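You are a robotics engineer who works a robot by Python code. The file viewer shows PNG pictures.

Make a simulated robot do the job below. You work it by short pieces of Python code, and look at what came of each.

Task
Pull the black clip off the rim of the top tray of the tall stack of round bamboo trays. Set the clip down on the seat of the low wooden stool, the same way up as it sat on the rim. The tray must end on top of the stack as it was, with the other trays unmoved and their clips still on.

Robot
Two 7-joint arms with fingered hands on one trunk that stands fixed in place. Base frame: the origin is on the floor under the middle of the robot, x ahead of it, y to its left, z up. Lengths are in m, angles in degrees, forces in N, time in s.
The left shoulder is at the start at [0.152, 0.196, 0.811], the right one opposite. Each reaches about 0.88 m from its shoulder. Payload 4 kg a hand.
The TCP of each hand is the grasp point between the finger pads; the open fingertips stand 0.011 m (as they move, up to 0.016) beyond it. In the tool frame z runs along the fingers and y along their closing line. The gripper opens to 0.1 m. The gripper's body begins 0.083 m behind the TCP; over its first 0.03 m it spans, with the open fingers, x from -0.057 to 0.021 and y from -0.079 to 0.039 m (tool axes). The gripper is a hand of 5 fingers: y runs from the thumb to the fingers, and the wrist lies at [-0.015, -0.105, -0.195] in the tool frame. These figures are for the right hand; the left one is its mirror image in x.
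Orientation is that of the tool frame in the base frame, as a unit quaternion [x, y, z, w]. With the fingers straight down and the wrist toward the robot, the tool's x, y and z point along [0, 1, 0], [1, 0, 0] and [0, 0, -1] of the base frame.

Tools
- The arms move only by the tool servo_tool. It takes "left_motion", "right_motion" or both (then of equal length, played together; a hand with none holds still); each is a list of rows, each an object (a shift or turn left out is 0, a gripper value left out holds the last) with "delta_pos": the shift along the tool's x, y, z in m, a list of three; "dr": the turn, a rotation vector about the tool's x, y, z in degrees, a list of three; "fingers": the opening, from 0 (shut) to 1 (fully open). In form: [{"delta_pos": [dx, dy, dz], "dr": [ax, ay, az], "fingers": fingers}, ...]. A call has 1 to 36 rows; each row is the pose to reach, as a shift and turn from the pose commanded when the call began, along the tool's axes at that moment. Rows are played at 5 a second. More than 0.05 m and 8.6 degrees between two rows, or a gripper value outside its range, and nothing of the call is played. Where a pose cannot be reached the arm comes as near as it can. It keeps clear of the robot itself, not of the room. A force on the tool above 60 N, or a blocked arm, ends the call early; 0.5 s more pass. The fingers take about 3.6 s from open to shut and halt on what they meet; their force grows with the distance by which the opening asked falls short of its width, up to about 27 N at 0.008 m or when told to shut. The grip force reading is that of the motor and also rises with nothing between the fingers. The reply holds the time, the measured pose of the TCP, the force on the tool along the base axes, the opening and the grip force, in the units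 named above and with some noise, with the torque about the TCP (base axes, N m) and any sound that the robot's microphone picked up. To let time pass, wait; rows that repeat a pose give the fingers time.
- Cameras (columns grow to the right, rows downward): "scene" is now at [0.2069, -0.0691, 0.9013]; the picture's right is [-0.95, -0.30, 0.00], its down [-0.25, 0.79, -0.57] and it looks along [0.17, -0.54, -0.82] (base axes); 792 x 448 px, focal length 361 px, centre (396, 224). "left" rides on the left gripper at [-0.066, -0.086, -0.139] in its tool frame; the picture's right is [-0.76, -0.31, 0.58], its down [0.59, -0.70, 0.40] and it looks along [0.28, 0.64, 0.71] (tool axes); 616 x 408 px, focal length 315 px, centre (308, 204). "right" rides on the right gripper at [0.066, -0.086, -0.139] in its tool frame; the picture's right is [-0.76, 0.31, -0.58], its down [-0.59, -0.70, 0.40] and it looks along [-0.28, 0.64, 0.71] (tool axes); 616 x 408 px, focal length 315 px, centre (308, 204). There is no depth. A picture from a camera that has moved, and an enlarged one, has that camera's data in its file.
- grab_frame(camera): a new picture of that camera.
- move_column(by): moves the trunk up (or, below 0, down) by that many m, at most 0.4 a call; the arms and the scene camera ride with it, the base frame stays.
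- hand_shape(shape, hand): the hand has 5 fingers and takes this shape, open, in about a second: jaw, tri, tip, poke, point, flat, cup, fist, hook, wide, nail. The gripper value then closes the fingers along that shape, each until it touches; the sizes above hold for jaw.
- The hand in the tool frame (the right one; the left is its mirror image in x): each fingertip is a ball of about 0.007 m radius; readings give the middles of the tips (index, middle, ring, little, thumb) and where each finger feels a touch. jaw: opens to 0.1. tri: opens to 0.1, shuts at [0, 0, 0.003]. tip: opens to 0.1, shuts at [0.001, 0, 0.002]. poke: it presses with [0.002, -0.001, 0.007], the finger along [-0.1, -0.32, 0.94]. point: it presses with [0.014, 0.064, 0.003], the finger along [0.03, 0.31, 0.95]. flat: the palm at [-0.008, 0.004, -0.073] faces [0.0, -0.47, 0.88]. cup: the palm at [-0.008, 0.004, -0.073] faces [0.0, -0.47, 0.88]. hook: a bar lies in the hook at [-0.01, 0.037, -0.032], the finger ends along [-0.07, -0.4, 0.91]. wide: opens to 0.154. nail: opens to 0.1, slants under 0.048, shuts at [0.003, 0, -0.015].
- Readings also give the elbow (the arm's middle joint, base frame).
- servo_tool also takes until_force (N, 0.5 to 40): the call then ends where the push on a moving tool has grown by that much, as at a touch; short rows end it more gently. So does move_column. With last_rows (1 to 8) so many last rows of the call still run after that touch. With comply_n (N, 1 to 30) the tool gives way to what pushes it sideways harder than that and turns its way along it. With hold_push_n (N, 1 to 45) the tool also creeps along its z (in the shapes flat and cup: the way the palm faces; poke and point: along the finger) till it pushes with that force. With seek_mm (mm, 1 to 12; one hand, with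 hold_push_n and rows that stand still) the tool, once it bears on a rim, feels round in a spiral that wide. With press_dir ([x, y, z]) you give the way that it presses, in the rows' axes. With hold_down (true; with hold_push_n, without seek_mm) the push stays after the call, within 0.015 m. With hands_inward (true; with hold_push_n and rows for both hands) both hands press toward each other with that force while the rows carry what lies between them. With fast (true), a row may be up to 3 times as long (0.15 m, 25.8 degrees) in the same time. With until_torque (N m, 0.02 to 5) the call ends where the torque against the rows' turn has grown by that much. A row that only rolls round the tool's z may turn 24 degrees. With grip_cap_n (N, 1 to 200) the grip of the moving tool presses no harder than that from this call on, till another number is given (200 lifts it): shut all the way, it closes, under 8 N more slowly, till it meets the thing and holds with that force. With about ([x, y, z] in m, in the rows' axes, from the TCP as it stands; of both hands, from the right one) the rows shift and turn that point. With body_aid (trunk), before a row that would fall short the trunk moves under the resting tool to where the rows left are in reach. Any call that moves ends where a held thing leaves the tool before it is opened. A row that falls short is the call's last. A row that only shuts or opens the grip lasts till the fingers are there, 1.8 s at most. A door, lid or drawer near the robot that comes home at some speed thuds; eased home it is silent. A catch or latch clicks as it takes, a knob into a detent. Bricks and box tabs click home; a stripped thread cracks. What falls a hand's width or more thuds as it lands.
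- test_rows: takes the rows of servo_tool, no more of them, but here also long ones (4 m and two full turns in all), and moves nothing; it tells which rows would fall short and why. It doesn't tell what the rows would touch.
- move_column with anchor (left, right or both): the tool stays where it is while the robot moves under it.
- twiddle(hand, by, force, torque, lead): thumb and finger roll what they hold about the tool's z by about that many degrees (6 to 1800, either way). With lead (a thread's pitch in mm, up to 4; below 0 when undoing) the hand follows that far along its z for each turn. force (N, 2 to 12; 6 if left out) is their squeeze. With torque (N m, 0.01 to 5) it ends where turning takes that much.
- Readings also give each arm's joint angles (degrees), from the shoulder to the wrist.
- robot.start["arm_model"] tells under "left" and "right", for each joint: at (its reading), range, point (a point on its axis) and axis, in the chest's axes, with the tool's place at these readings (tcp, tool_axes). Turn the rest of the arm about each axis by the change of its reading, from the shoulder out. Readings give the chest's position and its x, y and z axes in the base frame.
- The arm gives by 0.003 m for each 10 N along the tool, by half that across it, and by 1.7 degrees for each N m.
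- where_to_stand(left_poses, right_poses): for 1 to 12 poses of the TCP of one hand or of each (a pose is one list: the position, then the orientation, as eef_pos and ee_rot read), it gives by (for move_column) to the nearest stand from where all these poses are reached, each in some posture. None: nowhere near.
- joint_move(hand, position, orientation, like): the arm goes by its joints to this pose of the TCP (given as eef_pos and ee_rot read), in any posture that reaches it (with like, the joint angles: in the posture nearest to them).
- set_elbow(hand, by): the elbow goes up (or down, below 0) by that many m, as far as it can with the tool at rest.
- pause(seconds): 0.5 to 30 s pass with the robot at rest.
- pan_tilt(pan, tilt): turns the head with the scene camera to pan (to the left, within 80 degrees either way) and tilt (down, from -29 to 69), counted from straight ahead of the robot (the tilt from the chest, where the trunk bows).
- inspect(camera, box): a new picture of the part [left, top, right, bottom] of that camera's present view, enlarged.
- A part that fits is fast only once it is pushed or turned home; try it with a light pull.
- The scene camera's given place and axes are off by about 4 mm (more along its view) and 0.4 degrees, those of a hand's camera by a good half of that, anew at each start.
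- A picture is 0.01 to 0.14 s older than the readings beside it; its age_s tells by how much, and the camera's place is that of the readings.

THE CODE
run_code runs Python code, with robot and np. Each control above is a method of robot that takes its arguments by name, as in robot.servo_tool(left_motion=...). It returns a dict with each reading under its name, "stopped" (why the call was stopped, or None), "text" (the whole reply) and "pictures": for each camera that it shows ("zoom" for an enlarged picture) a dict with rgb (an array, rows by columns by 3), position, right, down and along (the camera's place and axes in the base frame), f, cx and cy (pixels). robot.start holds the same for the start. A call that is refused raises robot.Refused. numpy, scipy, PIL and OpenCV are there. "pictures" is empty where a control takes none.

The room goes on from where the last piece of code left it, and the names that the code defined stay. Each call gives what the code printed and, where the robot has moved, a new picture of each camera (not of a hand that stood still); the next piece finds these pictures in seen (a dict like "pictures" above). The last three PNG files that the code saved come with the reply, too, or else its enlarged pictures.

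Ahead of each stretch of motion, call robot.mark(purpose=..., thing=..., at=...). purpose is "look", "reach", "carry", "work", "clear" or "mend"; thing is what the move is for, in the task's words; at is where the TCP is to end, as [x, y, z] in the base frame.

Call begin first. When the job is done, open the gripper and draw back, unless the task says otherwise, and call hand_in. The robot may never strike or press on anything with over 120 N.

Request:
begin()

```text
The code runs in /workdir/runs/start0.
clock: 0.0
left_eef_pos: [0.3762, -0.0572, 0.3849]
left_ee_rot: [0.708, 0.707, 0.001, 0.0]
left_ft_force: [0.9, 0.2, 0.1]
left_moment: [-0.01, 0.01, 0.01]
left_width: 0.0997
left_grip_force: 0.1
left_shape: jaw
left_fingertips: [[-0.0059, 0.0555, 0.0005], [0.0113, 0.057, 0.004], [0.0279, 0.0578, 0.0001], [0.0426, 0.0524, -0.0205], [-0.0001, -0.0582, 0.003]]
left_joint angles: [4.4, -2.7, -49.2, 126.2, -42.3, -82.2, 36.0]
left_elbow: [0.0427, 0.1565, 0.4888]
right_eef_pos: [0.3595, -0.504, 0.4321]
right_ee_rot: [0.707, 0.707, 0.0, 0.0]
right_ft_force: [0.1, 0.8, 0.2]
right_moment: [0.0, -0.03, 0.02]
right_width: 0.1
right_grip_force: 0.1
right_shape: jaw
right_fingertips: [[0.0057, 0.0558, 0.0002], [-0.0108, 0.0575, 0.0047], [-0.0277, 0.0569, -0.0003], [-0.0423, 0.0532, -0.0211], [0.0001, -0.0581, 0.0026]]
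right_joint angles: [-58.0, 54.4, 53.2, 119.6, 70.0, -26.9, -0.5]
right_elbow: [-0.0234, -0.4903, 0.7809]
trunk travel left (down, up): [-0.017, 0.73]
chest position: [0.134, -0.0003, 0.8206]
chest axes: [[0.8936, 0.0001, -0.4489], [0.0, 1.0, 0.0002], [0.4489, -0.0002, 0.8936]]
head pan, tilt: [-72.5, 55.5]
at 0 s; pictures: scene, right, left
```

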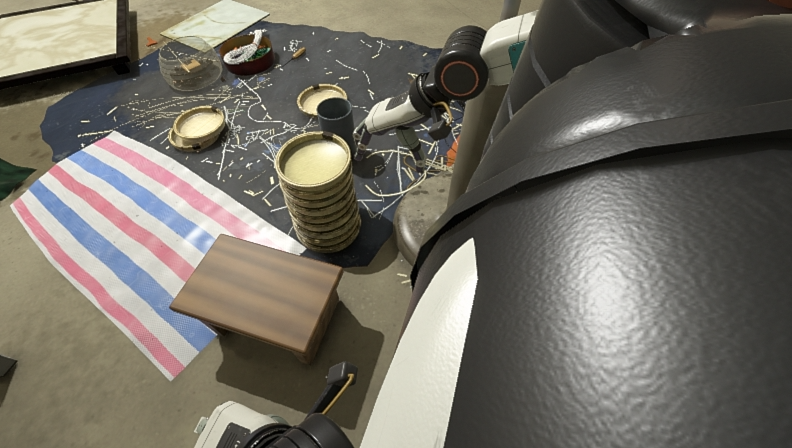

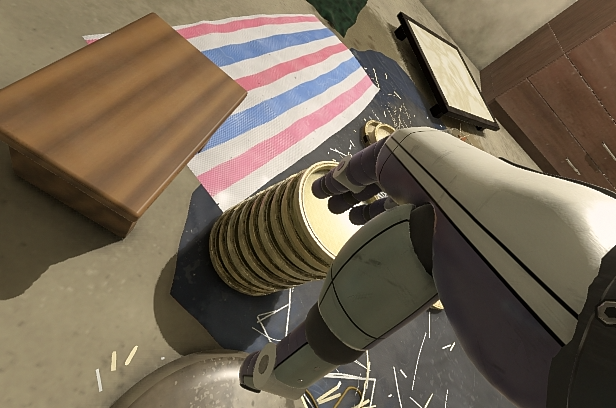

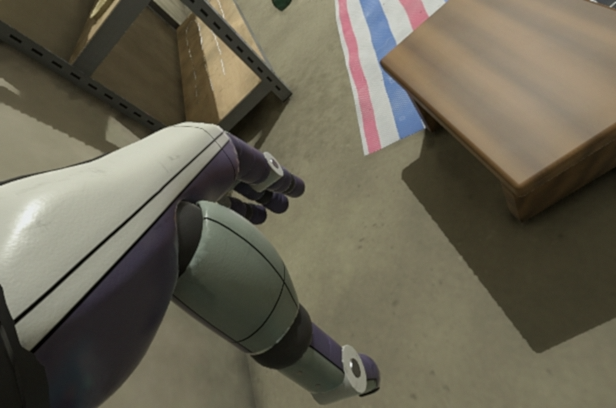

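```python
import numpy as np
print(robot.start.keys())
for k,p in robot.start['pictures'].items():
    print(k,{a:b for a,b in p.items() if a!='rgb'})
z1=robot.inspect(camera='scene',box=[260,110,380,200])
print(z1['text']); print({a:b for a,b in z1['pictures']['zoom'].items() if a!='rgb'}, z1['pictures']['zoom']['rgb'].shape)
z2=robot.inspect(camera='scene',box=[230,80,460,270])
z3=robot.inspect(camera='right',box=[200,130,420,300])
```

```text
dict_keys(['stopped', 'text', 'clock', 'left_eef_pos', 'left_ee_rot', 'left_ft_force', 'left_moment', 'left_width', 'left_grip_force', 'left_shape', 'left_fingertips', 'left_joint angles', 'left_elbow', 'right_eef_pos', 'right_ee_rot', 'right_ft_force', 'right_moment', 'right_width', 'right_grip_force', 'right_shape', 'right_fingertips', 'right_joint angles', 'right_elbow', 'trunk travel left (down, up)', 'chest position', 'chest axes', 'head pan, tilt', 'pictures', 'arm_model'])
scene {'position': array([ 0.2069, -0.0691,  0.9013]), 'right': array([-9.536e-01, -3.011e-01,  3.000e-04]), 'down': array([-0.2484,  0.7861, -0.5659]), 'along': array([ 0.1702, -0.5397, -0.8245]), 'f': 360.7, 'cx': 396.0, 'cy': 224.0, 'age_s': 0.02}
right {'position': array([ 0.2754, -0.4375,  0.5703]), 'right': array([ 0.3068, -0.7571,  0.5768]), 'down': array([-0.703 , -0.5888, -0.3989]), 'along': array([ 0.6416, -0.2832, -0.7129]), 'f': 314.9, 'cx': 308.0, 'cy': 204.0, 'age_s': 0.044}
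left {'position': array([ 0.2904, -0.1225,  0.5229]), 'right': array([-0.3056, -0.7567, -0.5779]), 'down': array([-0.7035,  0.5885, -0.3985]), 'along': array([ 0.6417,  0.2847, -0.7122]), 'f': 314.9, 'cx': 308.0, 'cy': 204.0, 'age_s': 0.028}
4.98 times; it has an f, cx and cy of its own
{'position': array([ 0.2069, -0.0691,  0.9013]), 'right': array([-9.536e-01, -3.011e-01,  3.000e-04]), 'down': array([-0.2484,  0.7861, -0.5659]), 'along': array([ 0.1702, -0.5397, -0.8245]), 'f': 1795.5, 'cx': 774.3, 'cy': 567.5, 'age_s': 0.02} (448, 792, 3)
at 0 s; pictures: 002_zoom.png, 003_zoom.png, 004_zoom.png
```

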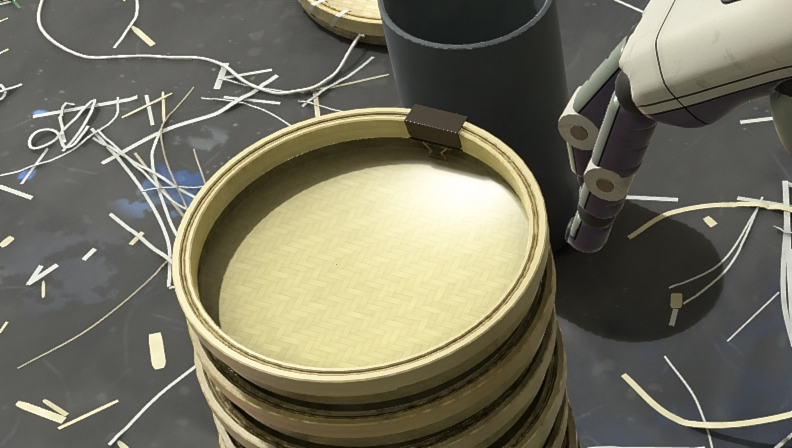

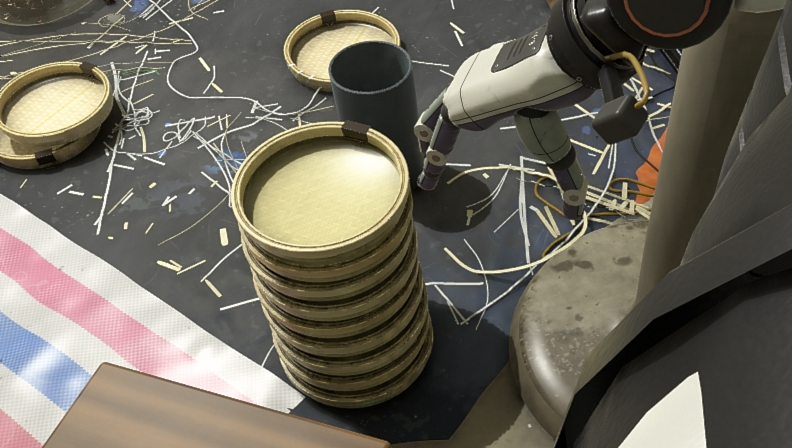

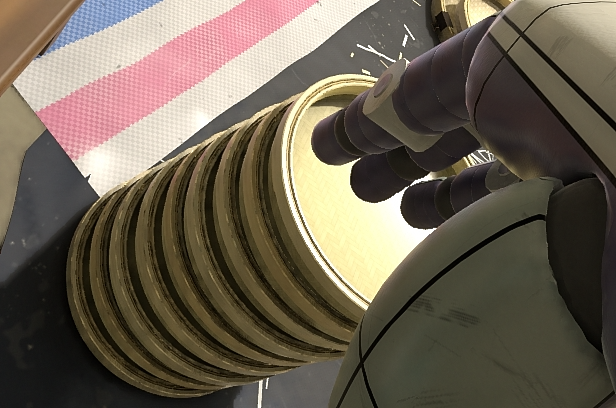

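```python
from PIL import Image
import cv2
def save(p,name,scale=1,box=None):
    im=p['rgb']
    if box is not None:
        im=im[box[1]:box[3],box[0]:box[2]]
    im=cv2.resize(np.asarray(im,dtype=np.uint8),None,fx=scale,fy=scale,interpolation=cv2.INTER_CUBIC)
    Image.fromarray(im).save(name)
zc=robot.inspect(camera='scene',box=[306,125,350,150])['pictures']['zoom']
print({a:b for a,b in zc.items() if a!='rgb'})
zs=robot.inspect(camera='scene',box=[150,220,370,380])['pictures']['zoom']
zo=robot.inspect(camera='scene',box=[150,95,250,160])['pictures']['zoom']
print(robot.start['arm_model'])
```

```text
{'position': array([ 0.2069, -0.0691,  0.9013]), 'right': array([-9.536e-01, -3.011e-01,  3.000e-04]), 'down': array([-0.2484,  0.7861, -0.5659]), 'along': array([ 0.1702, -0.5397, -0.8245]), 'f': 5771.2, 'cx': 1484.0, 'cy': 1608.0, 'age_s': 0.02}
{'left': {'at': [4.37, -2.71, -49.22, 126.24, -42.34, -82.19, 35.98], 'range': [[-66.0, 170.0], [-23.0, 147.0], [-147.0, 147.0], [2.0, 144.0], [-164.0, 164.0], [-115.0, 115.0], [-172.0, 172.0]], 'point': [[0.0196, 0.1254, 0.0001], [0.0196, 0.1963, 0.0001], [0.0275, 0.1915, -0.1024], [0.0656, 0.157, -0.3391], [0.1275, 0.0833, -0.2952], [0.2305, -0.0421, -0.1535], [0.2797, -0.0421, -0.1779]], 'axis': [[-0.0001, -1.0, 0.0002], [0.9971, -0.0001, 0.0765], [-0.0764, 0.0475, 0.9959], [-0.7575, -0.6523, -0.027], [-0.4778, 0.582, -0.658], [-0.2602, -0.8092, -0.5268], [-0.8962, -0.0007, 0.4436]], 'slides': [False, False, False, False, False, False, False], 'tcp': [0.412, -0.057, -0.2805], 'tool_axes': [[-0.0006, 1.0, 0.0004], [0.8936, 0.0003, 0.4488], [0.4488, 0.0006, -0.8936]]}, 'right': {'at': [-58.02, 54.37, 53.2, 119.61, 70.02, -26.94, -0.52], 'range': [[-66.0, 170.0], [-23.0, 147.0], [-147.0, 147.0], [2.0, 144.0], [-164.0, 164.0],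 [-115.0, 115.0], [-172.0, 172.0]], 'point': [[0.0196, -0.1251, 0.0002], [0.0196, -0.196, 0.0002], [-0.0313, -0.2797, -0.0316], [-0.1236, -0.4892, -0.1107], [-0.0222, -0.5181, -0.1202], [0.1932, -0.519, -0.1179], [0.2425, -0.519, -0.1423]], 'axis': [[-0.0001, -1.0, 0.0002], [-0.53, 0.0002, 0.848], [-0.4941, -0.8128, -0.3086], [-0.0115, -0.3488, 0.9371], [0.9999, -0.0041, 0.0108], [-0.004, -1.0, -0.0076], [0.8963, -0.0002, -0.4435]], 'slides': [False, False, False, False, False, False, False], 'tcp': [0.3747, -0.504, -0.2449], 'tool_axes': [[0.0, 1.0, -0.0005], [0.8936, 0.0003, 0.4489], [0.4489, -0.0005, -0.8936]]}}
at 0 s; pictures: 005_zoom.png, 006_zoom.png, 007_zoom.png
```

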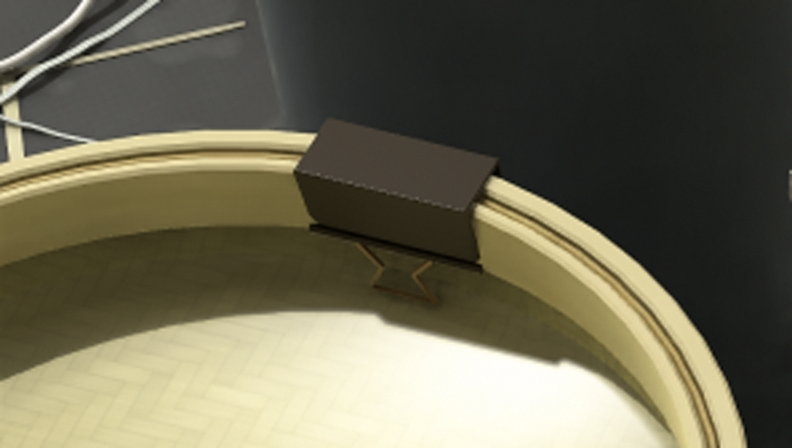

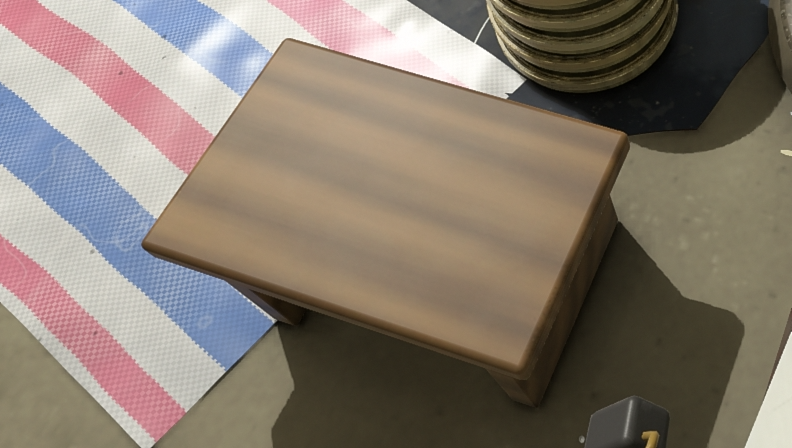

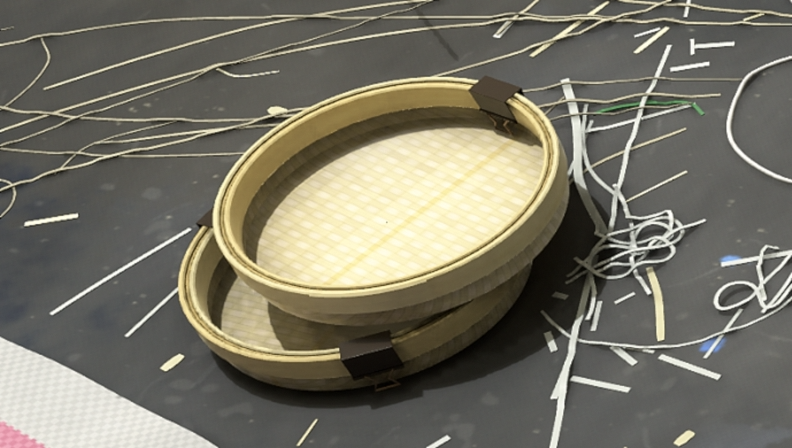

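```python
from scipy.spatial.transform import Rotation as Rot
from scipy.optimize import least_squares
def ray(p,u,v):
    d=p['along']+p['right']*(u-p['cx'])/p['f']+p['down']*(v-p['cy'])/p['f']
    return np.array(p['position']),d/np.linalg.norm(d)
def onz(p,u,v,z):
    o,d=ray(p,u,v); return o+d*(z-o[2])/d[2]
def proj(p,X):
    X=np.asarray(X)-p['position']
    w=X@p['along']
    return np.stack([p['cx']+p['f']*(X@p['right'])/w,p['cy']+p['f']*(X@p['down'])/w],-1)
def tri(*obs):
    A=np.zeros((3,3));b=np.zeros(3)
    rs=[ray(*o) for o in obs]
    for o,d in rs:
        M=np.eye(3)-np.outer(d,d);A+=M;b+=M@o
    X=np.linalg.solve(A,b)
    return X,[float(np.linalg.norm(np.cross(X-o,d))) for o,d in rs]
S0=robot.start['pictures']
Z1=z1['pictures']['zoom'];Z2=z2['pictures']['zoom'];Z3=z3['pictures']['zoom']
zr=robot.inspect(camera='right',box=[280,150,400,270])['pictures']['zoom']
zrs=robot.inspect(camera='right',box=[0,0,300,250])['pictures']['zoom']
zls=robot.inspect(camera='left',box=[350,0,616,230])['pictures']['zoom']
```

```text
at 0 s; pictures: 008_zoom.png, 009_zoom.png, 010_zoom.png
```

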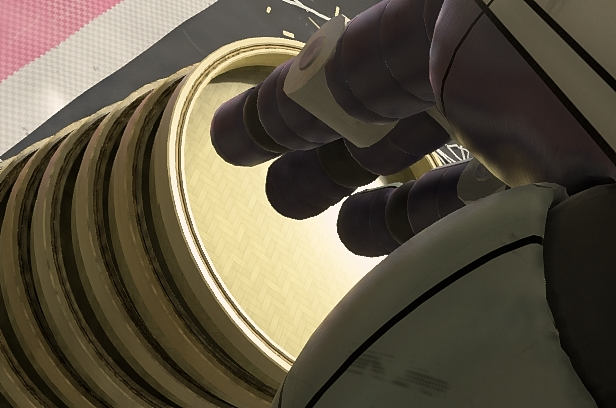

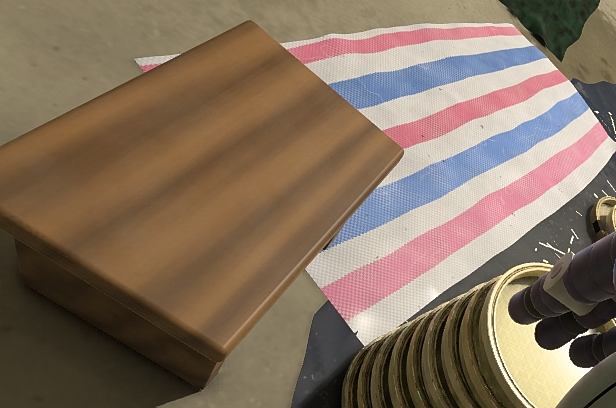

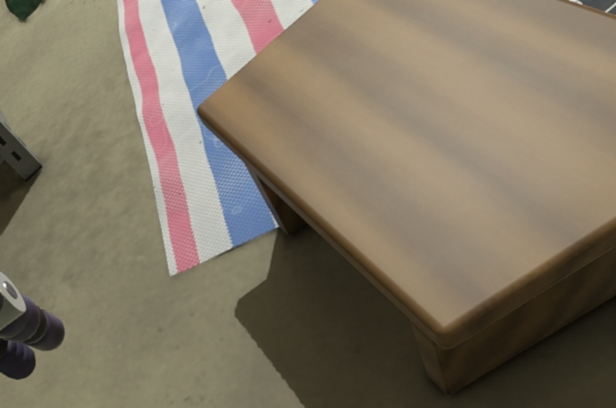

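```python
print('A',tri((zs,287,39),(zrs,403,151)))
print('B',tri((zs,628,136),(zrs,224,352)))
print('C',tri((zs,523,370),(zls,443,333)))
print('D',tri((zs,143,245),(zrs,250,21),(zls,199,110)))
za=robot.inspect(camera='scene',box=[270,126,360,196])['pictures']['zoom']
save(za,'a.png',2,(100,0,700,448))
save(zr,'b.png',2.5,(120,0,480,408))
```

```text
A (array([ 0.75271693, -0.39413282,  0.17357798]), [0.0035798621081663444, 0.003579862108166345])
B (array([ 0.44132662, -0.39613037,  0.17144558]), [0.005821446408996061, 0.005821446408995931])
C (array([ 0.41293578, -0.18753703,  0.24414702]), [4.538847610991677e-05, 4.538847610993431e-05])
D (array([ 0.75299548, -0.20196375,  0.17410816]), [0.0056493454287219955, 0.0034197242295800805, 0.00238446350627735])
at 0 s; pictures: a.png, b.png
```

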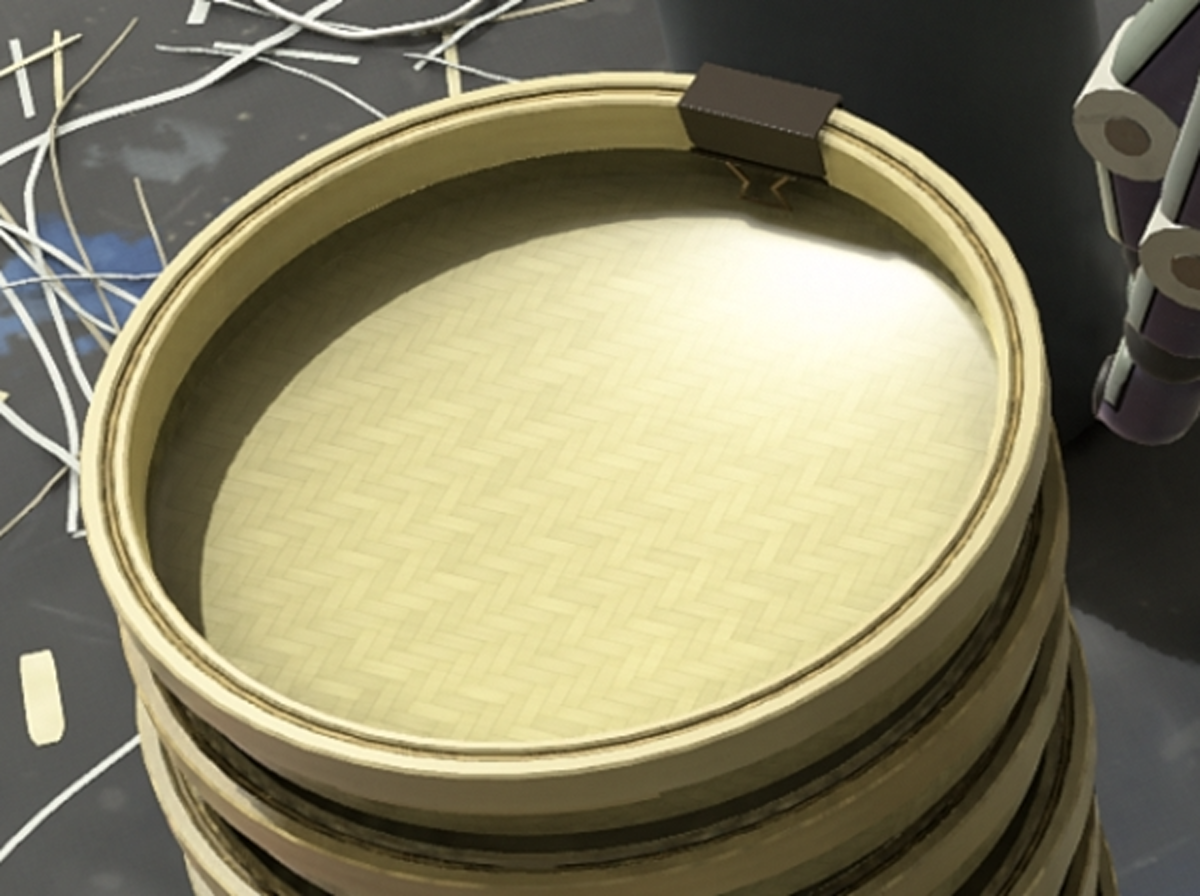

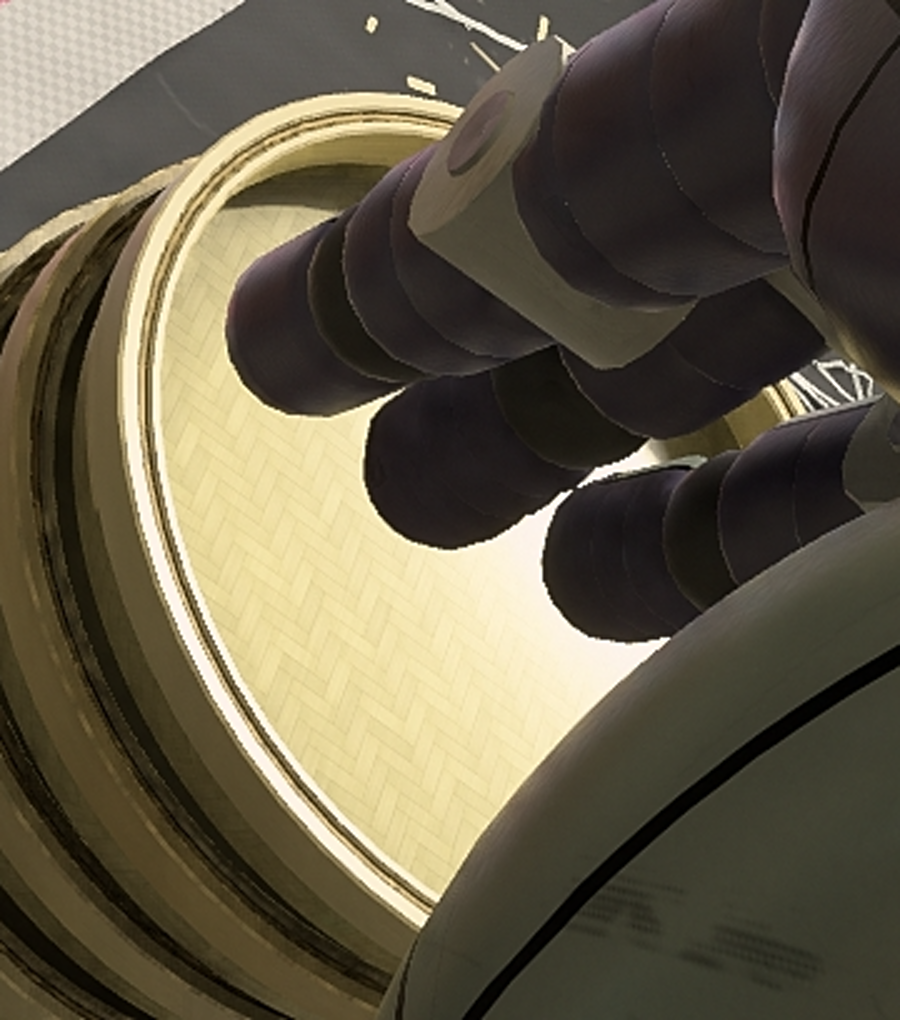

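```python
pa=np.array([(600,90),(450,112),(300,180),(200,260),(130,360),(105,470),(125,570),(200,670),(300,725),(450,757),(600,750),(750,705),(900,602),(990,490),(1018,390),(1000,280),(940,190),(860,135)])/2+[100,0]
pb=np.array([(440,123),(360,113),(280,135),(210,185),(160,265),(142,370),(155,490),(200,610),(270,740),(350,840),(420,902),(785,405)])/2.5+[120,0]
def res(x,sets):
    r=[]
    for p,pts in sets:
        for u,v in pts:
            X=onz(p,u,v,x[2]); r.append(np.hypot(*(X[:2]-x[:2]))-x[3])
    return np.array(r)
f=least_squares(res,[.5,-.55,.3,.08],args=([(za,pa),(zr,pb)],))
print(f.x,np.round(f.fun*1000,1))
zt=f.x[2]
for dz in (0.002,0.004):
    cs=[onz(zc,u,v,zt+dz) for u,v in [(331,118),(499,159),(468,211),(294,171)]]
    print(np.round(cs,4),np.mean(cs,0),np.hypot(*(np.mean(cs,0)-f.x[:3])[:2]))
print('stool', [onz(zs,u,v,.174) for u,v in [(287,39),(628,136),(523,370),(143,245)]])
print([onz(zrs,u,v,.174) for u,v in [(403,151),(224,352),(250,21)]])
print([onz(zls,u,v,.174) for u,v in [(443,333),(199,110)]])
zp=robot.inspect(camera='scene',box=[290,80,400,180])['pictures']['zoom']
```

```text
[ 0.60756554 -0.63379315  0.24247345  0.08928304] [-0.7 -0.9 -2.4 -2.6 -1.8 -0.6  1.4  4.1  4.8  5.3  5.3  4.5  1.9  2.
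  1.6  1.6  2.4  2.2 -1.1 -1.  -2.  -1.9 -1.6 -2.2 -3.2 -5.3 -5.3 -4.6
 -4.   4. ]
[[ 0.6182 -0.7298  0.2445]
 [ 0.5874 -0.729   0.2445]
 [ 0.5873 -0.7158  0.2445]
 [ 0.6188 -0.716   0.2445]] [ 0.60290752 -0.7226729   0.24447345] 0.08900172747904478
[[ 0.6169 -0.7278  0.2465]
 [ 0.5862 -0.727   0.2465]
 [ 0.5861 -0.7138  0.2465]
 [ 0.6175 -0.7141  0.2465]] [ 0.6017017  -0.72068281  0.24647345] 0.08708729831293055
stool [array([ 0.74860558, -0.39114326,  0.174     ]), array([ 0.43456808, -0.39288442,  0.174     ]), array([ 0.43494769, -0.20013283,  0.174     ]), array([ 0.74806944, -0.19754706,  0.174     ])]
[array([ 0.75709487, -0.39570582,  0.174     ]), array([ 0.44643956, -0.39731567,  0.174     ]), array([ 0.75731375, -0.20298122,  0.174     ])]
[array([ 0.44375037, -0.20395617,  0.174     ]), array([ 0.75545067, -0.20420758,  0.174     ])]
at 0 s; pictures: 012_zoom.png
```

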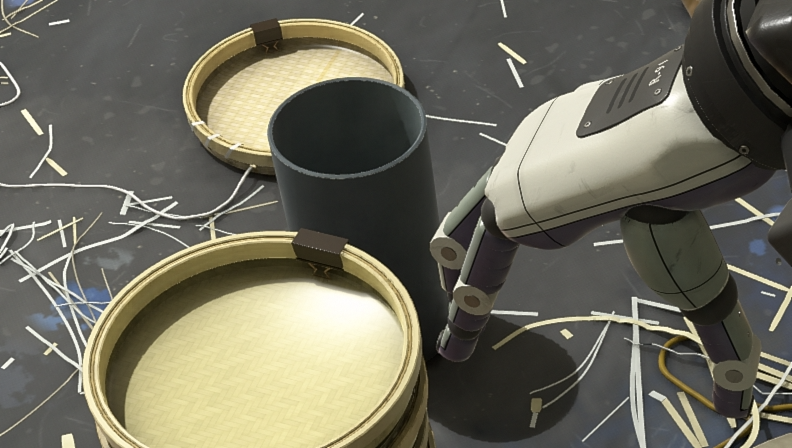

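```python
def ortho(p,x0,x1,y0,y1,z,res_=0.001):
    xs=np.arange(x1,x0,-res_);ys=np.arange(y1,y0,-res_)
    X=np.stack(np.broadcast_arrays(xs[:,None],ys[None,:],np.full((1,1),z)),-1)
    uv=proj(p,X).astype(np.float32)
    return cv2.remap(np.asarray(p['rgb'],dtype=np.uint8),uv[...,0]-0.5,uv[...,1]-0.5,cv2.INTER_LINEAR)
def mosaic(cam,W,H,nx,ny):
    out=[]
    for i in range(nx):
        for j in range(ny):
            out.append(robot.inspect(camera=cam,box=[int(i*W/nx),int(j*H/ny),int((i+1)*W/nx),int((j+1)*H/ny)])['pictures']['zoom'])
    return out
ms=mosaic('scene',528,448,2,3); mr=mosaic('right',616,408,2,2); ml=mosaic('left',616,408,2,2)
def orthom(m,*a,**k):
    o=None
    for p in m:
        t=ortho(p,*a,**k); o=t if o is None else np.maximum(o,t)
    return o
for n,m in (('s',ms),('r',mr),('l',ml)):
    Image.fromarray(orthom(m,0.1,1.7,-1.5,0.1,0.002,res_=0.0016)).save(f'o{n}.png')
```

```text
at 0 s; pictures: os.png, or.png, ol.png
```

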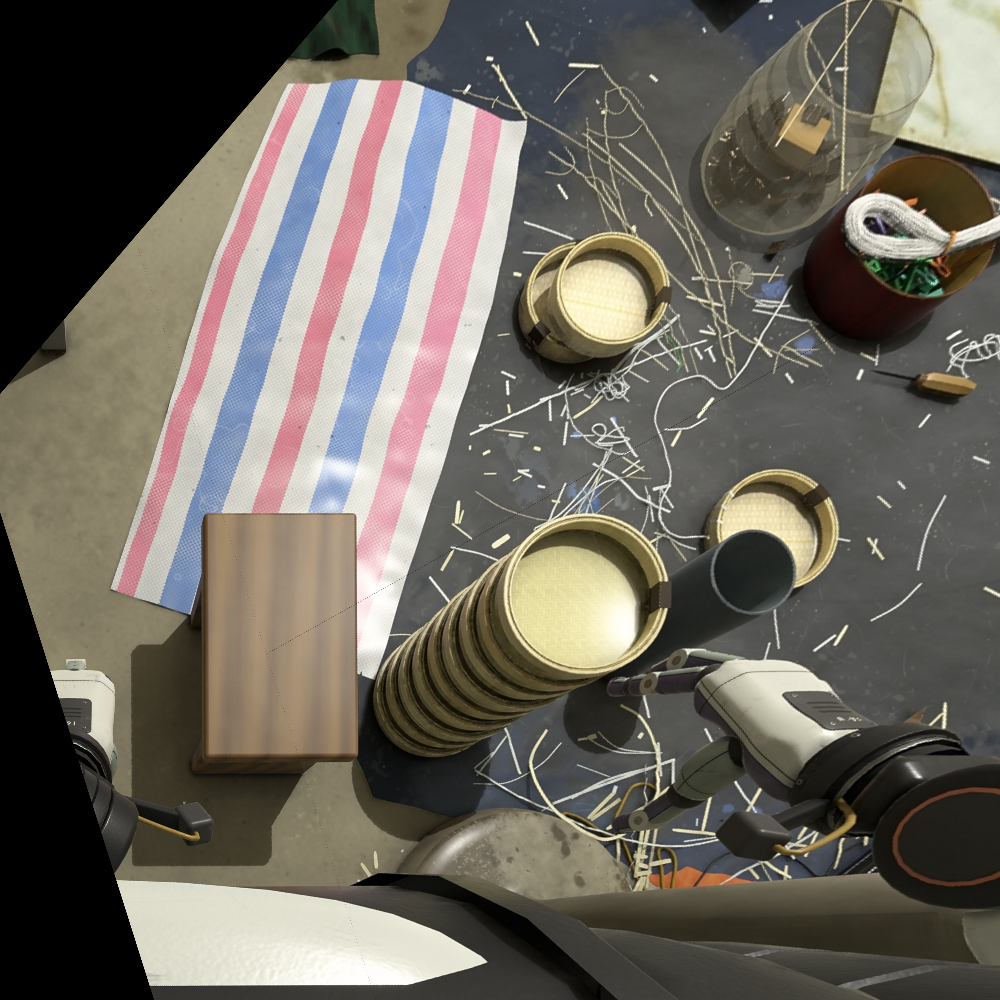

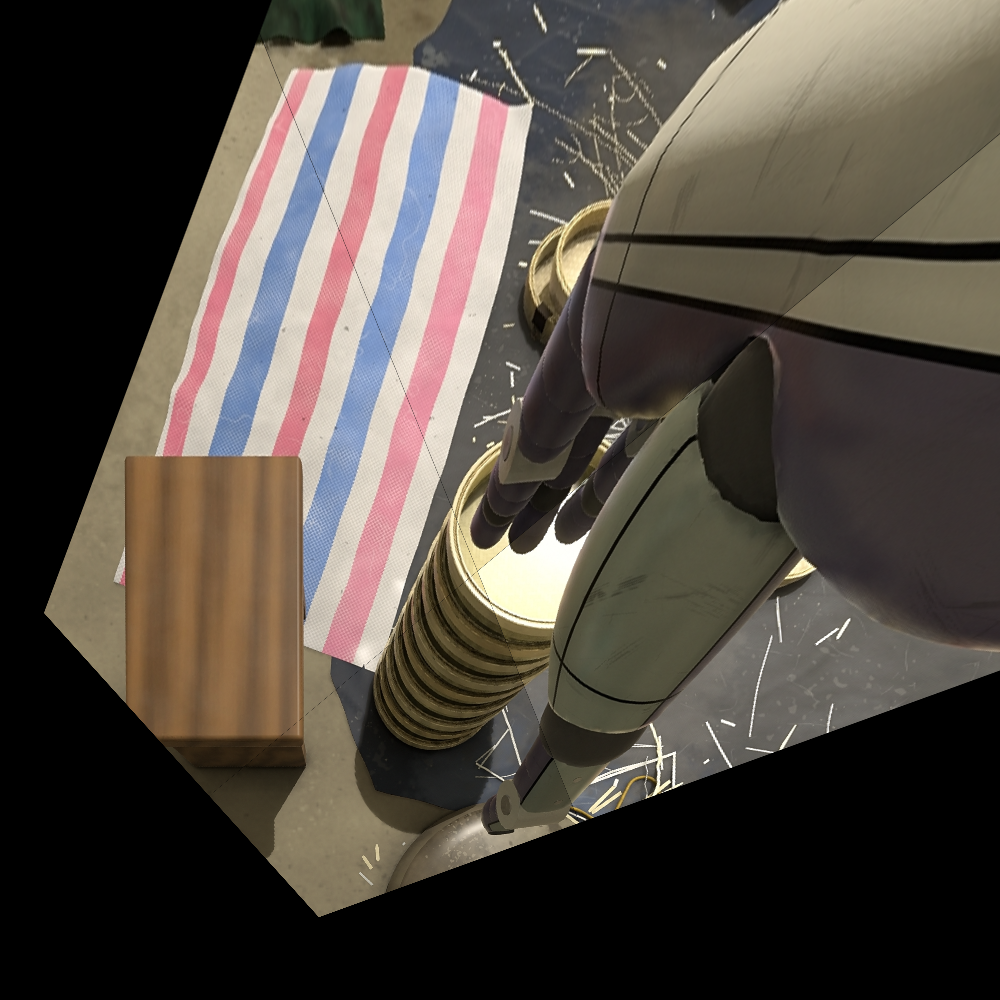

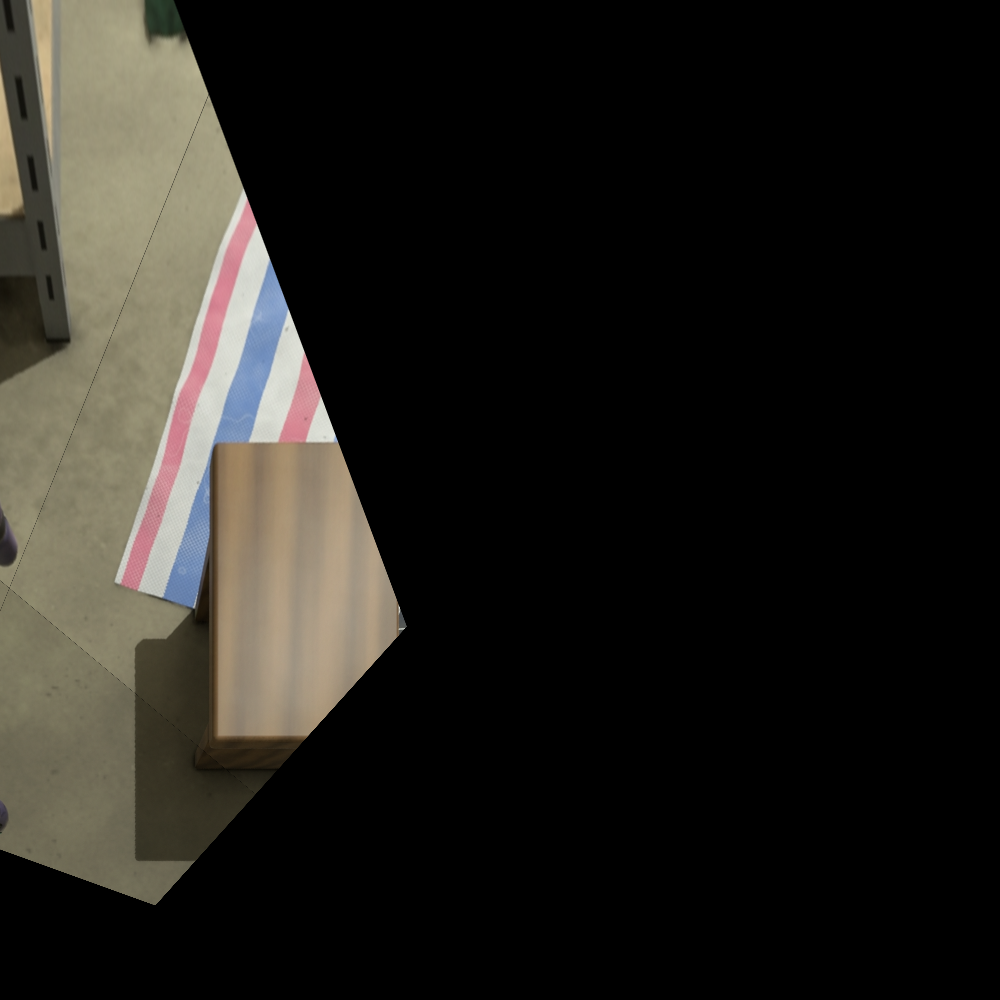

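```python
RES=0.0008
O={n:cv2.cvtColor(orthom(m,0.1,1.7,-1.5,0.1,0.002,res_=RES),cv2.COLOR_RGB2GRAY).astype(np.float32) for n,m in (('s',ms),('r',mr),('l',ml))}
def match(a,b,u,v,h=30,s=45):
    u*=2;v*=2
    T=O[a][v-h:v+h,u-h:u+h];W=O[b][v-h-s:v+h+s,u-h-s:u+h+s]
    r=cv2.matchTemplate(W,T,cv2.TM_CCOEFF_NORMED);_,mx,_,l=cv2.minMaxLoc(r)
    P=lambda u,v:np.array([1.7-v*RES,0.1-u*RES,0.002])
    return P(u,v),P(u+l[0]-s,v+l[1]-s),mx
M=[]
for a,b,pts in (('r','s',[(372,855),(378,790),(492,765),(833,632),(770,640),(590,55),(570,180),(515,370),(345,328),(283,328),(520,105),(238,420),(415,55),(660,62),(490,415)]),('l','s',[(122,580),(145,642),(142,855),(238,420),(287,328),(180,598)])):
    for u,v in pts:
        A,B,mx=match(a,b,u,v); print(a,u,v,np.round((B-A)*1000,1),round(mx,2))
        if mx>0.7: M.append((a,A,b,B))
C0={'s':S0['scene'],'r':S0['right'],'l':S0['left']}
def corr(p,x):
    # x: rot (cam axes, rad), shift (cam axes)
    Rc=np.stack([p['right'],p['down'],p['along']],1)
    R2=Rc@Rot.from_rotvec(x[:3]).as_matrix()
    q=dict(p);q['right'],q['down'],q['along']=R2.T;q['position']=np.array(p['position'])+Rc@x[3:]
    return q
st=[[('s',zs,287,39),('r',zrs,403,151)],[('s',zs,628,136),('r',zrs,224,352)],[('s',zs,523,370),('l',zls,443,333)],[('s',zs,143,245),('r',zrs,250,21),('l',zls,199,110)]]
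def bres(x):
    c={'s':x[0:6],'r':x[6:12],'l':x[12:18]};r=[]
    r+=list(x[0:3]/np.radians(.4))+list(x[3:6]/[.004,.004,.006])
    for k in (6,12): r+=list(x[k:k+3]/np.radians(.22))+list(x[k+3:k+6]/[.0022,.0022,.0033])
    for a,A,b,B in M:
        A2=onz(corr(C0[a],c[a]),*proj(C0[a],A),.002);B2=onz(corr(C0[b],c[b]),*proj(C0[b],B),.002)
        r+=list((A2-B2)[:2]/.001)
    for s in st:
        r+=list(np.array(tri(*[(corr(p,c[k]),u,v) for k,p,u,v in s])[1])/.002)
    r+=list(res(x[18:22],[(corr(za,c['s']),pa),(corr(zr,c['r']),pb)])/.0008)
    return np.array(r)
g=least_squares(bres,np.r_[np.zeros(18),f.x],loss='soft_l1',x_scale=0.01)
print(np.round(g.x,4));print(np.round(g.fun,1))
cs_,cr_,cl_=g.x[0:6],g.x[6:12],g.x[12:18];circ=g.x[18:22]
for s in st: print(tri(*[(corr(p,{'s':cs_,'r':cr_,'l':cl_}[k]),u,v) for k,p,u,v in s]))
cs=[onz(corr(zc,cs_),u,v,circ[2]+.002) for u,v in [(331,118),(499,159),(468,211),(294,171)]]
print(np.round(cs,4),np.mean(cs,0))
```

```text
r 372 855 [-11.2   2.4   0. ] 0.76
r 378 790 [-10.4   4.    0. ] 0.99
r 492 765 [-10.4   2.4   0. ] 0.94
r 833 632 [-10.4   4.    0. ] 0.97
r 770 640 [-8.   3.2  0. ] 0.79
r 590 55 [-22.4  12.8   0. ] 0.9
r 570 180 [-18.4  10.4   0. ] 0.94
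r 515 370 [-14.4   7.2   0. ] 0.97
r 345 328 [-15.2   6.4   0. ] 0.98
r 283 328 [-16.    5.6   0. ] 0.97
r 520 105 [-24.    8.8   0. ] 0.91
r 238 420 [-13.6   5.6   0. ] 0.9
r 415 55 [-23.2  10.4   0. ] 0.97
r 660 62 [-21.6  13.6   0. ] 0.9
r 490 415 [-12.8   6.4   0. ] 0.97
l 122 580 [-10.4   6.4   0. ] 0.96
l 145 642 [-8.8  6.4  0. ] 1.0
l 142 855 [-8.8  1.6  0. ] 0.87
l 238 420 [-13.6   8.8   0. ] 0.79
l 287 328 [-32.  -12.8   0. ] 0.44
l 180 598 [-10.4   6.4   0. ] 0.94
[-5.000e-04 -6.200e-03  8.000e-03 -7.000e-04 -2.100e-03  4.400e-03
  3.000e-04 -1.200e-03  2.700e-03 -1.200e-03  1.100e-03 -2.200e-03
 -3.700e-03 -2.900e-03 -5.000e-04 -8.000e-04 -9.000e-04  1.000e-03
  6.161e-01 -6.404e-01  2.345e-01  9.150e-02]
[-0.1 -0.9  1.1 -0.2 -0.5  0.7  0.1 -0.3  0.7 -0.5  0.5 -0.7 -1.  -0.8
 -0.1 -0.4 -0.4  0.3  0.4 -0.4 -0.2 -1.4  0.2 -0.2  0.6 -0.6 -1.9  0.1
 -0.3 -0.6 -0.4 -0.2  0.2  0.  -0.2  0.6  0.5  1.1  3.   1.9 -0.3  0.3
  0.3 -0.3 -0.8 -0.7 -0.6  0.2 -0.5 -0.3 -1.  -0.9  0.1  1.5  0.5  0.2
  0.4 -0.2  0.3  0.3  0.7  0.7  0.2  0.2  0.3  0.2  0.2  1.5  2.   0.
 -0.8 -1.1 -1.2 -0.3  1.4  1.5  1.5  1.4  0.6 -2.  -1.1 -0.8  0.1  2.2
  3.  -2.2 -0.8 -0.7  0.6  2.   2.   1.  -1.5 -1.7 -1.5 -1.4 -0.4]
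(array([ 0.75679514, -0.39451347,  0.17371783]), [0.0005677402935274116, 0.0005677402935272111])
(array([ 0.44335629, -0.39524182,  0.17302258]), [0.0013747302345758982, 0.0013747302345759693])
(array([ 0.43769304, -0.19868426,  0.19045261]), [0.0004905996766008165, 0.000490599676600802])
(array([ 0.75739343, -0.20095956,  0.17360767]), [0.0005195987648984399, 0.0003054586906885477, 0.00047770311163109164])
[[ 0.6285 -0.7398  0.2365]
 [ 0.5972 -0.7386  0.2365]
 [ 0.5972 -0.7253  0.2365]
 [ 0.6291 -0.7259  0.2365]] [ 0.61298194 -0.73239326  0.23654347]
at 0 s; pictures: none, as the robot has not moved
```

```python
def onplane(p,u,v,c,n):
    o,d=ray(p,u,v); return o+d*((c-o)@n)/(d@n)
def nrm(x):
    n=np.array([x[4],x[5],1.]);return n/np.linalg.norm(n)
def res2(x,sets):
    r=[];n=nrm(x)
    for p,pts in sets:
        for u,v in pts:
            X=onplane(p,u,v,x[:3],n); r.append(np.linalg.norm(X-x[:3])-x[3])
    return np.array(r)
def bres2(x):
    r=bres(x[:22])[:-(len(pa)+len(pb))]
    return np.r_[r,res2(x[18:24],[(corr(za,x[:6]),pa),(corr(zr,x[6:12]),pb)])/.0005]
for t0 in ([0,0],[0.05,-0.15],[-.05,.1]):
    g2=least_squares(bres2,np.r_[g.x,t0],loss='soft_l1',x_scale=0.01)
    print(np.round(g2.x[18:],4),g2.cost)
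print(np.round(g2.fun[-30:],1))
cs_,cr_,cl_=g2.x[0:6],g2.x[6:12],g2.x[12:18];circ=g2.x[18:24];n=nrm(circ)
print(np.round(g2.x[:18],4))
cs=[onplane(corr(zc,cs_),u,v,circ[:3]+n*.002,n) for u,v in [(331,118),(499,159),(468,211),(294,171)]]
print(np.round(cs,4),np.mean(cs,0))
zst=robot.inspect(camera='scene',box=[260,125,380,260])['pictures']['zoom']
save(zst,'a.png',2.4,(220,0,580,448))
zst2=robot.inspect(camera='right',box=[205,155,345,300])['pictures']['zoom']
save(zst2,'b.png',2.4,(100,0,520,408))
```

```text
[ 0.6154 -0.6411  0.236   0.0915  0.0214  0.0297] 19.147451967873625
[ 0.6154 -0.6411  0.236   0.0915  0.0214  0.0297] 19.147451967867525
[ 0.6154 -0.6411  0.236   0.0915  0.0214  0.0297] 19.147451967860942
[-1.8  0.9  0.2  0.3  0.3 -0.6 -0.7  0.4 -0.3 -0.2  0.7  1.1 -1.4  0.3
 -0.1 -0.6  0.5  0.3 -0.   0.9 -0.8 -0.4  1.   0.7  0.  -2.7 -1.4  0.2
  1.1 -0.5]
[ 0.0033 -0.0029  0.0058 -0.0023 -0.0001  0.0032 -0.0024 -0.0002 -0.0006
 -0.0004  0.0006 -0.0036 -0.0041 -0.0008 -0.0009 -0.0001 -0.0006  0.0004]
[[ 0.6262 -0.738   0.2407]
 [ 0.5946 -0.7363  0.2413]
 [ 0.5948 -0.7234  0.2409]
 [ 0.627  -0.7245  0.2402]] [ 0.61065657 -0.73055866  0.24077422]
at 0 s; pictures: a.png, b.png
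```

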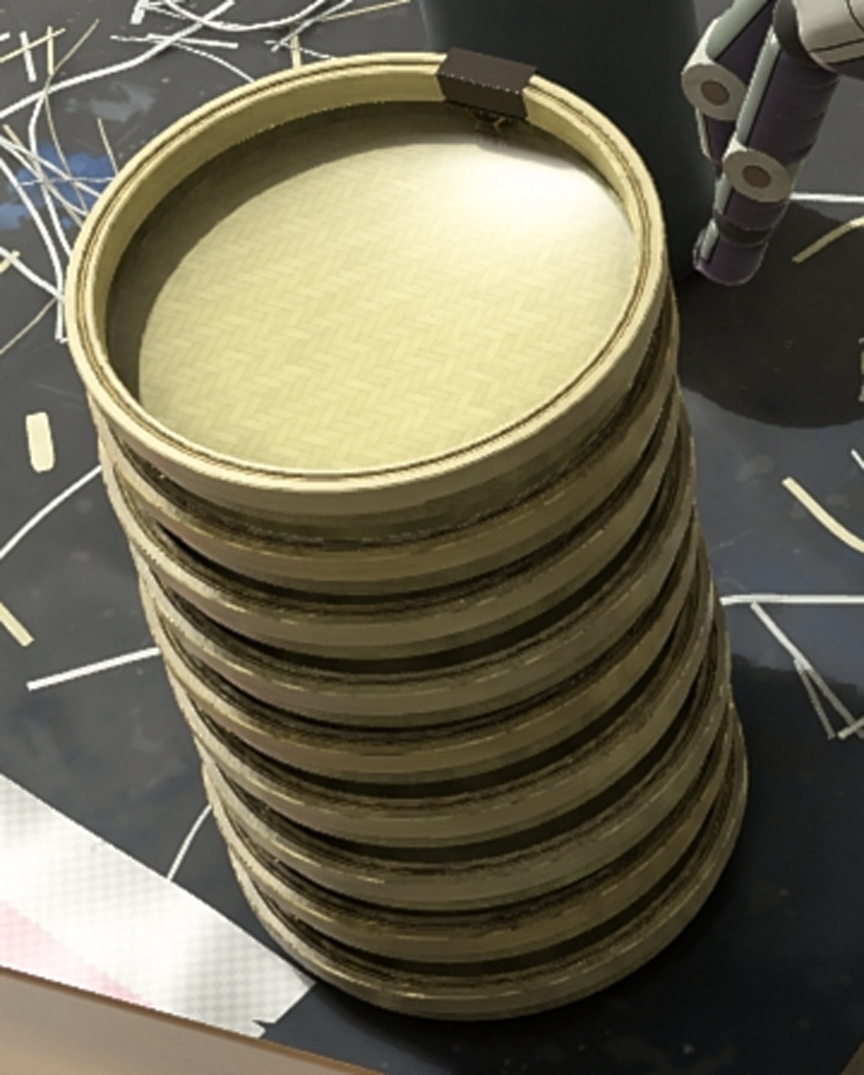

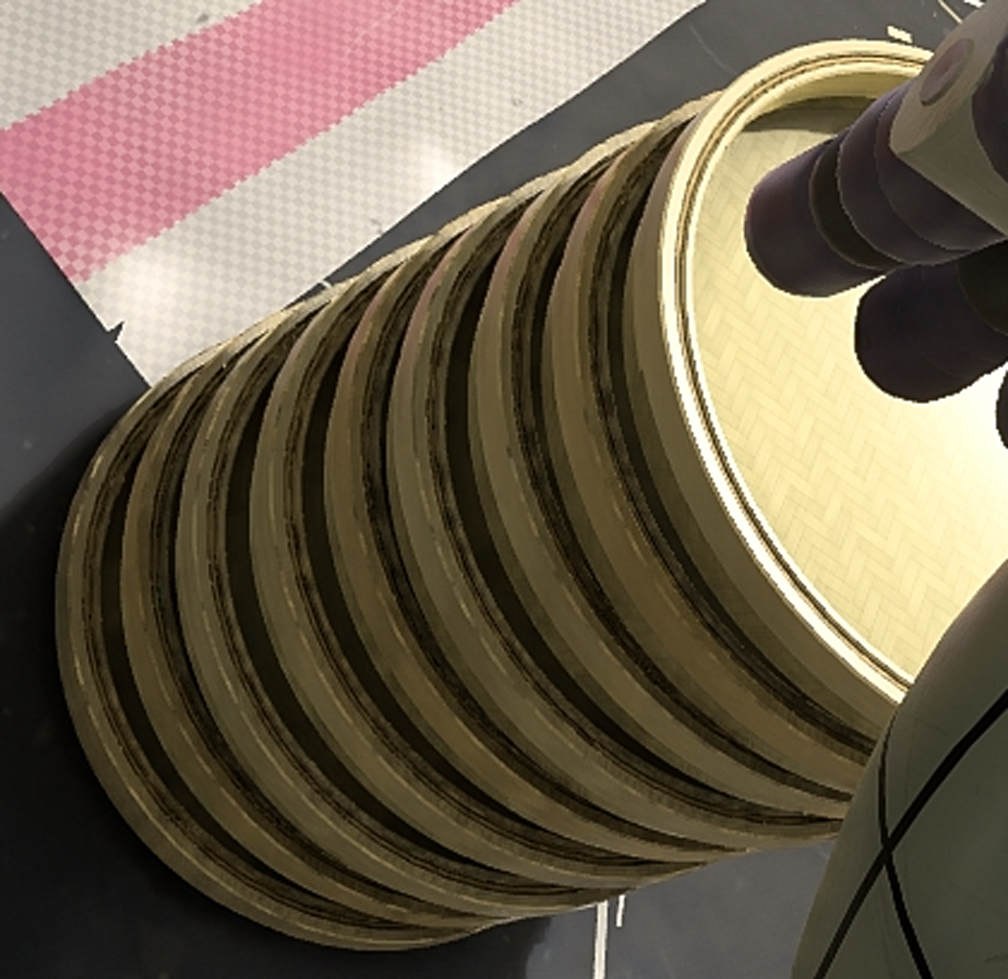

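```python
clip=np.mean(cs,0)
def Rm(y,z):
    z=np.array(z,float);z/=np.linalg.norm(z);y=np.array(y,float);y-=z*(y@z);y/=np.linalg.norm(y)
    return np.stack([np.cross(y,z),y,z],1)
def pose(p,R): return [float(a) for a in list(p)+list(Rot.from_matrix(R).as_quat())]
for y,z in (((0,-1,0),(0,0,-1)),((1,0,0),(0,0,-1)),((0.65,-.75,0),(0.2,-.25,-1)),((0,-1,0),(0.55,-.2,-1)),((0,-1,0),(0.55,0,-1))):
    r=robot.where_to_stand(right_poses=[pose(clip-[0,0,.005],Rm(y,z))]);print(y,z,r['text'])
print(r.keys())
```

```text
(0, -1, 0) (0, 0, -1) by: None
(1, 0, 0) (0, 0, -1) by: None
(0.65, -0.75, 0) (0.2, -0.25, -1) by: None
(0, -1, 0) (0.55, -0.2, -1) by: None
(0, -1, 0) (0.55, 0, -1) by: None
dict_keys(['stopped', 'text', 'by', 'pictures'])
at 0 s; pictures: scene
```

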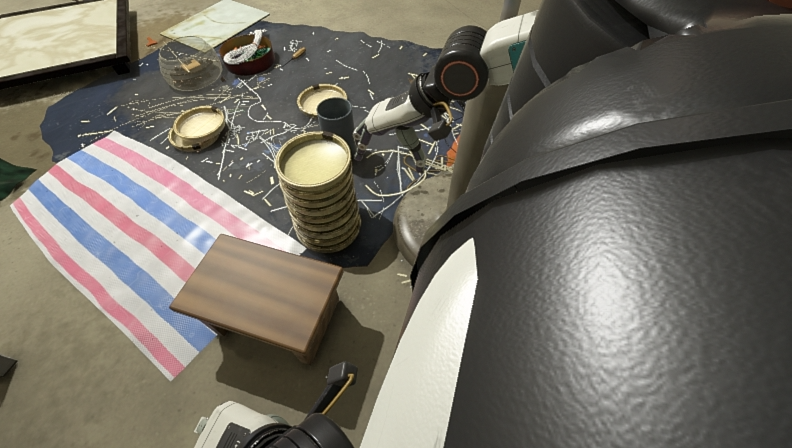

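```python
AM=robot.start['arm_model']
chest=[np.array(robot.start['chest position']),np.array(robot.start['chest axes']).T]
def fk(h,q,full=False):
    m=AM[h];R=np.eye(3);t=np.zeros(3);pts=[]
    for i in range(7):
        a=np.array(m['axis'][i]);a/=np.linalg.norm(a);p=np.array(m['point'][i])
        pts.append(chest[0]+chest[1]@(R@p+t))
        Ri=Rot.from_rotvec(a*np.radians(q[i]-m['at'][i])).as_matrix()
        t=R@(p-Ri@p)+t;R=R@Ri
    P=chest[0]+chest[1]@(R@np.array(m['tcp'])+t);Rt=chest[1]@R@np.array(m['tool_axes']).T
    return (P,Rt,np.array(pts)) if full else (P,Rt)
def ik(h,P,R,q0):
    lo,hi=np.array(AM[h]['range']).T;q0=np.clip(q0,lo+1.1,hi-1.1)
    def e(q):
        p,r=fk(h,q);return np.r_[(p-P)*100,Rot.from_matrix(r@R.T).as_rotvec()*20,(q-q0)*2e-4]
    s=least_squares(e,q0,bounds=(lo+1,hi-1),max_nfev=60)
    return s.x,np.linalg.norm(s.fun[:3])/100,np.degrees(np.linalg.norm(s.fun[3:6])/20)
qR0=np.array(robot.start['right_joint angles']);qL0=np.array(robot.start['left_joint angles'])
print(fk('right',qR0,True))
sh=fk('right',qR0,True)[2][1]
for e_ in (2,5,10,15,20,30):
    q=qR0.copy();q[3]=e_;pp=fk('right',q,True)[2];print(e_,np.linalg.norm(pp[5]-pp[1]))
print('clip dist',np.linalg.norm(clip-sh))
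# best-case orientation: wrist on the line shoulder-clip
d=(clip-sh)/np.linalg.norm(clip-sh)
R0=Rm((d[0],d[1],0),(0,0,-1));w=R0@np.array([.015,.105,.195]);w/=np.linalg.norm(w)
ax=np.cross(w,d);Rb=Rot.from_rotvec(ax/np.linalg.norm(ax)*np.arccos(w@d)).as_matrix()@R0
for back in (0,.01,.02,.03,.04,.06):
    print(back,robot.where_to_stand(right_poses=[pose(clip-d*back,Rb)])['text'])
```

```text
(array([ 0.35930362, -0.50423972,  0.4335905 ]), array([[-4.69495469e-04,  1.00003158e+00,  9.85089155e-04],
       [ 9.99999938e-01,  5.45070443e-04, -5.04737102e-04],
       [-4.75609338e-04,  9.84950866e-04, -1.00003169e+00]]), array([[ 0.15160434, -0.12539808,  0.81195526],
       [ 0.15160435, -0.19629808,  0.81194108],
       [ 0.09189068, -0.28002822,  0.8063401 ],
       [-0.02597712, -0.48958454,  0.77701696],
       [ 0.06039574, -0.51844668,  0.72303188],
       [ 0.25393723, -0.51926457,  0.6284498 ],
       [ 0.2870818 , -0.51925666,  0.58454781]]))
2 0.6610754856404916
5 0.6621396191451371
10 0.6629061238824375
15 0.662412758845511
20 0.6606604742590377
30 0.6533949790148008
clip dist 0.9068599050647005
0 by: None
0.01 by: None
0.02 by: None
0.03 by: None
0.04 by: None
0.06 by: 0.0
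at 0 s; pictures: scene
```

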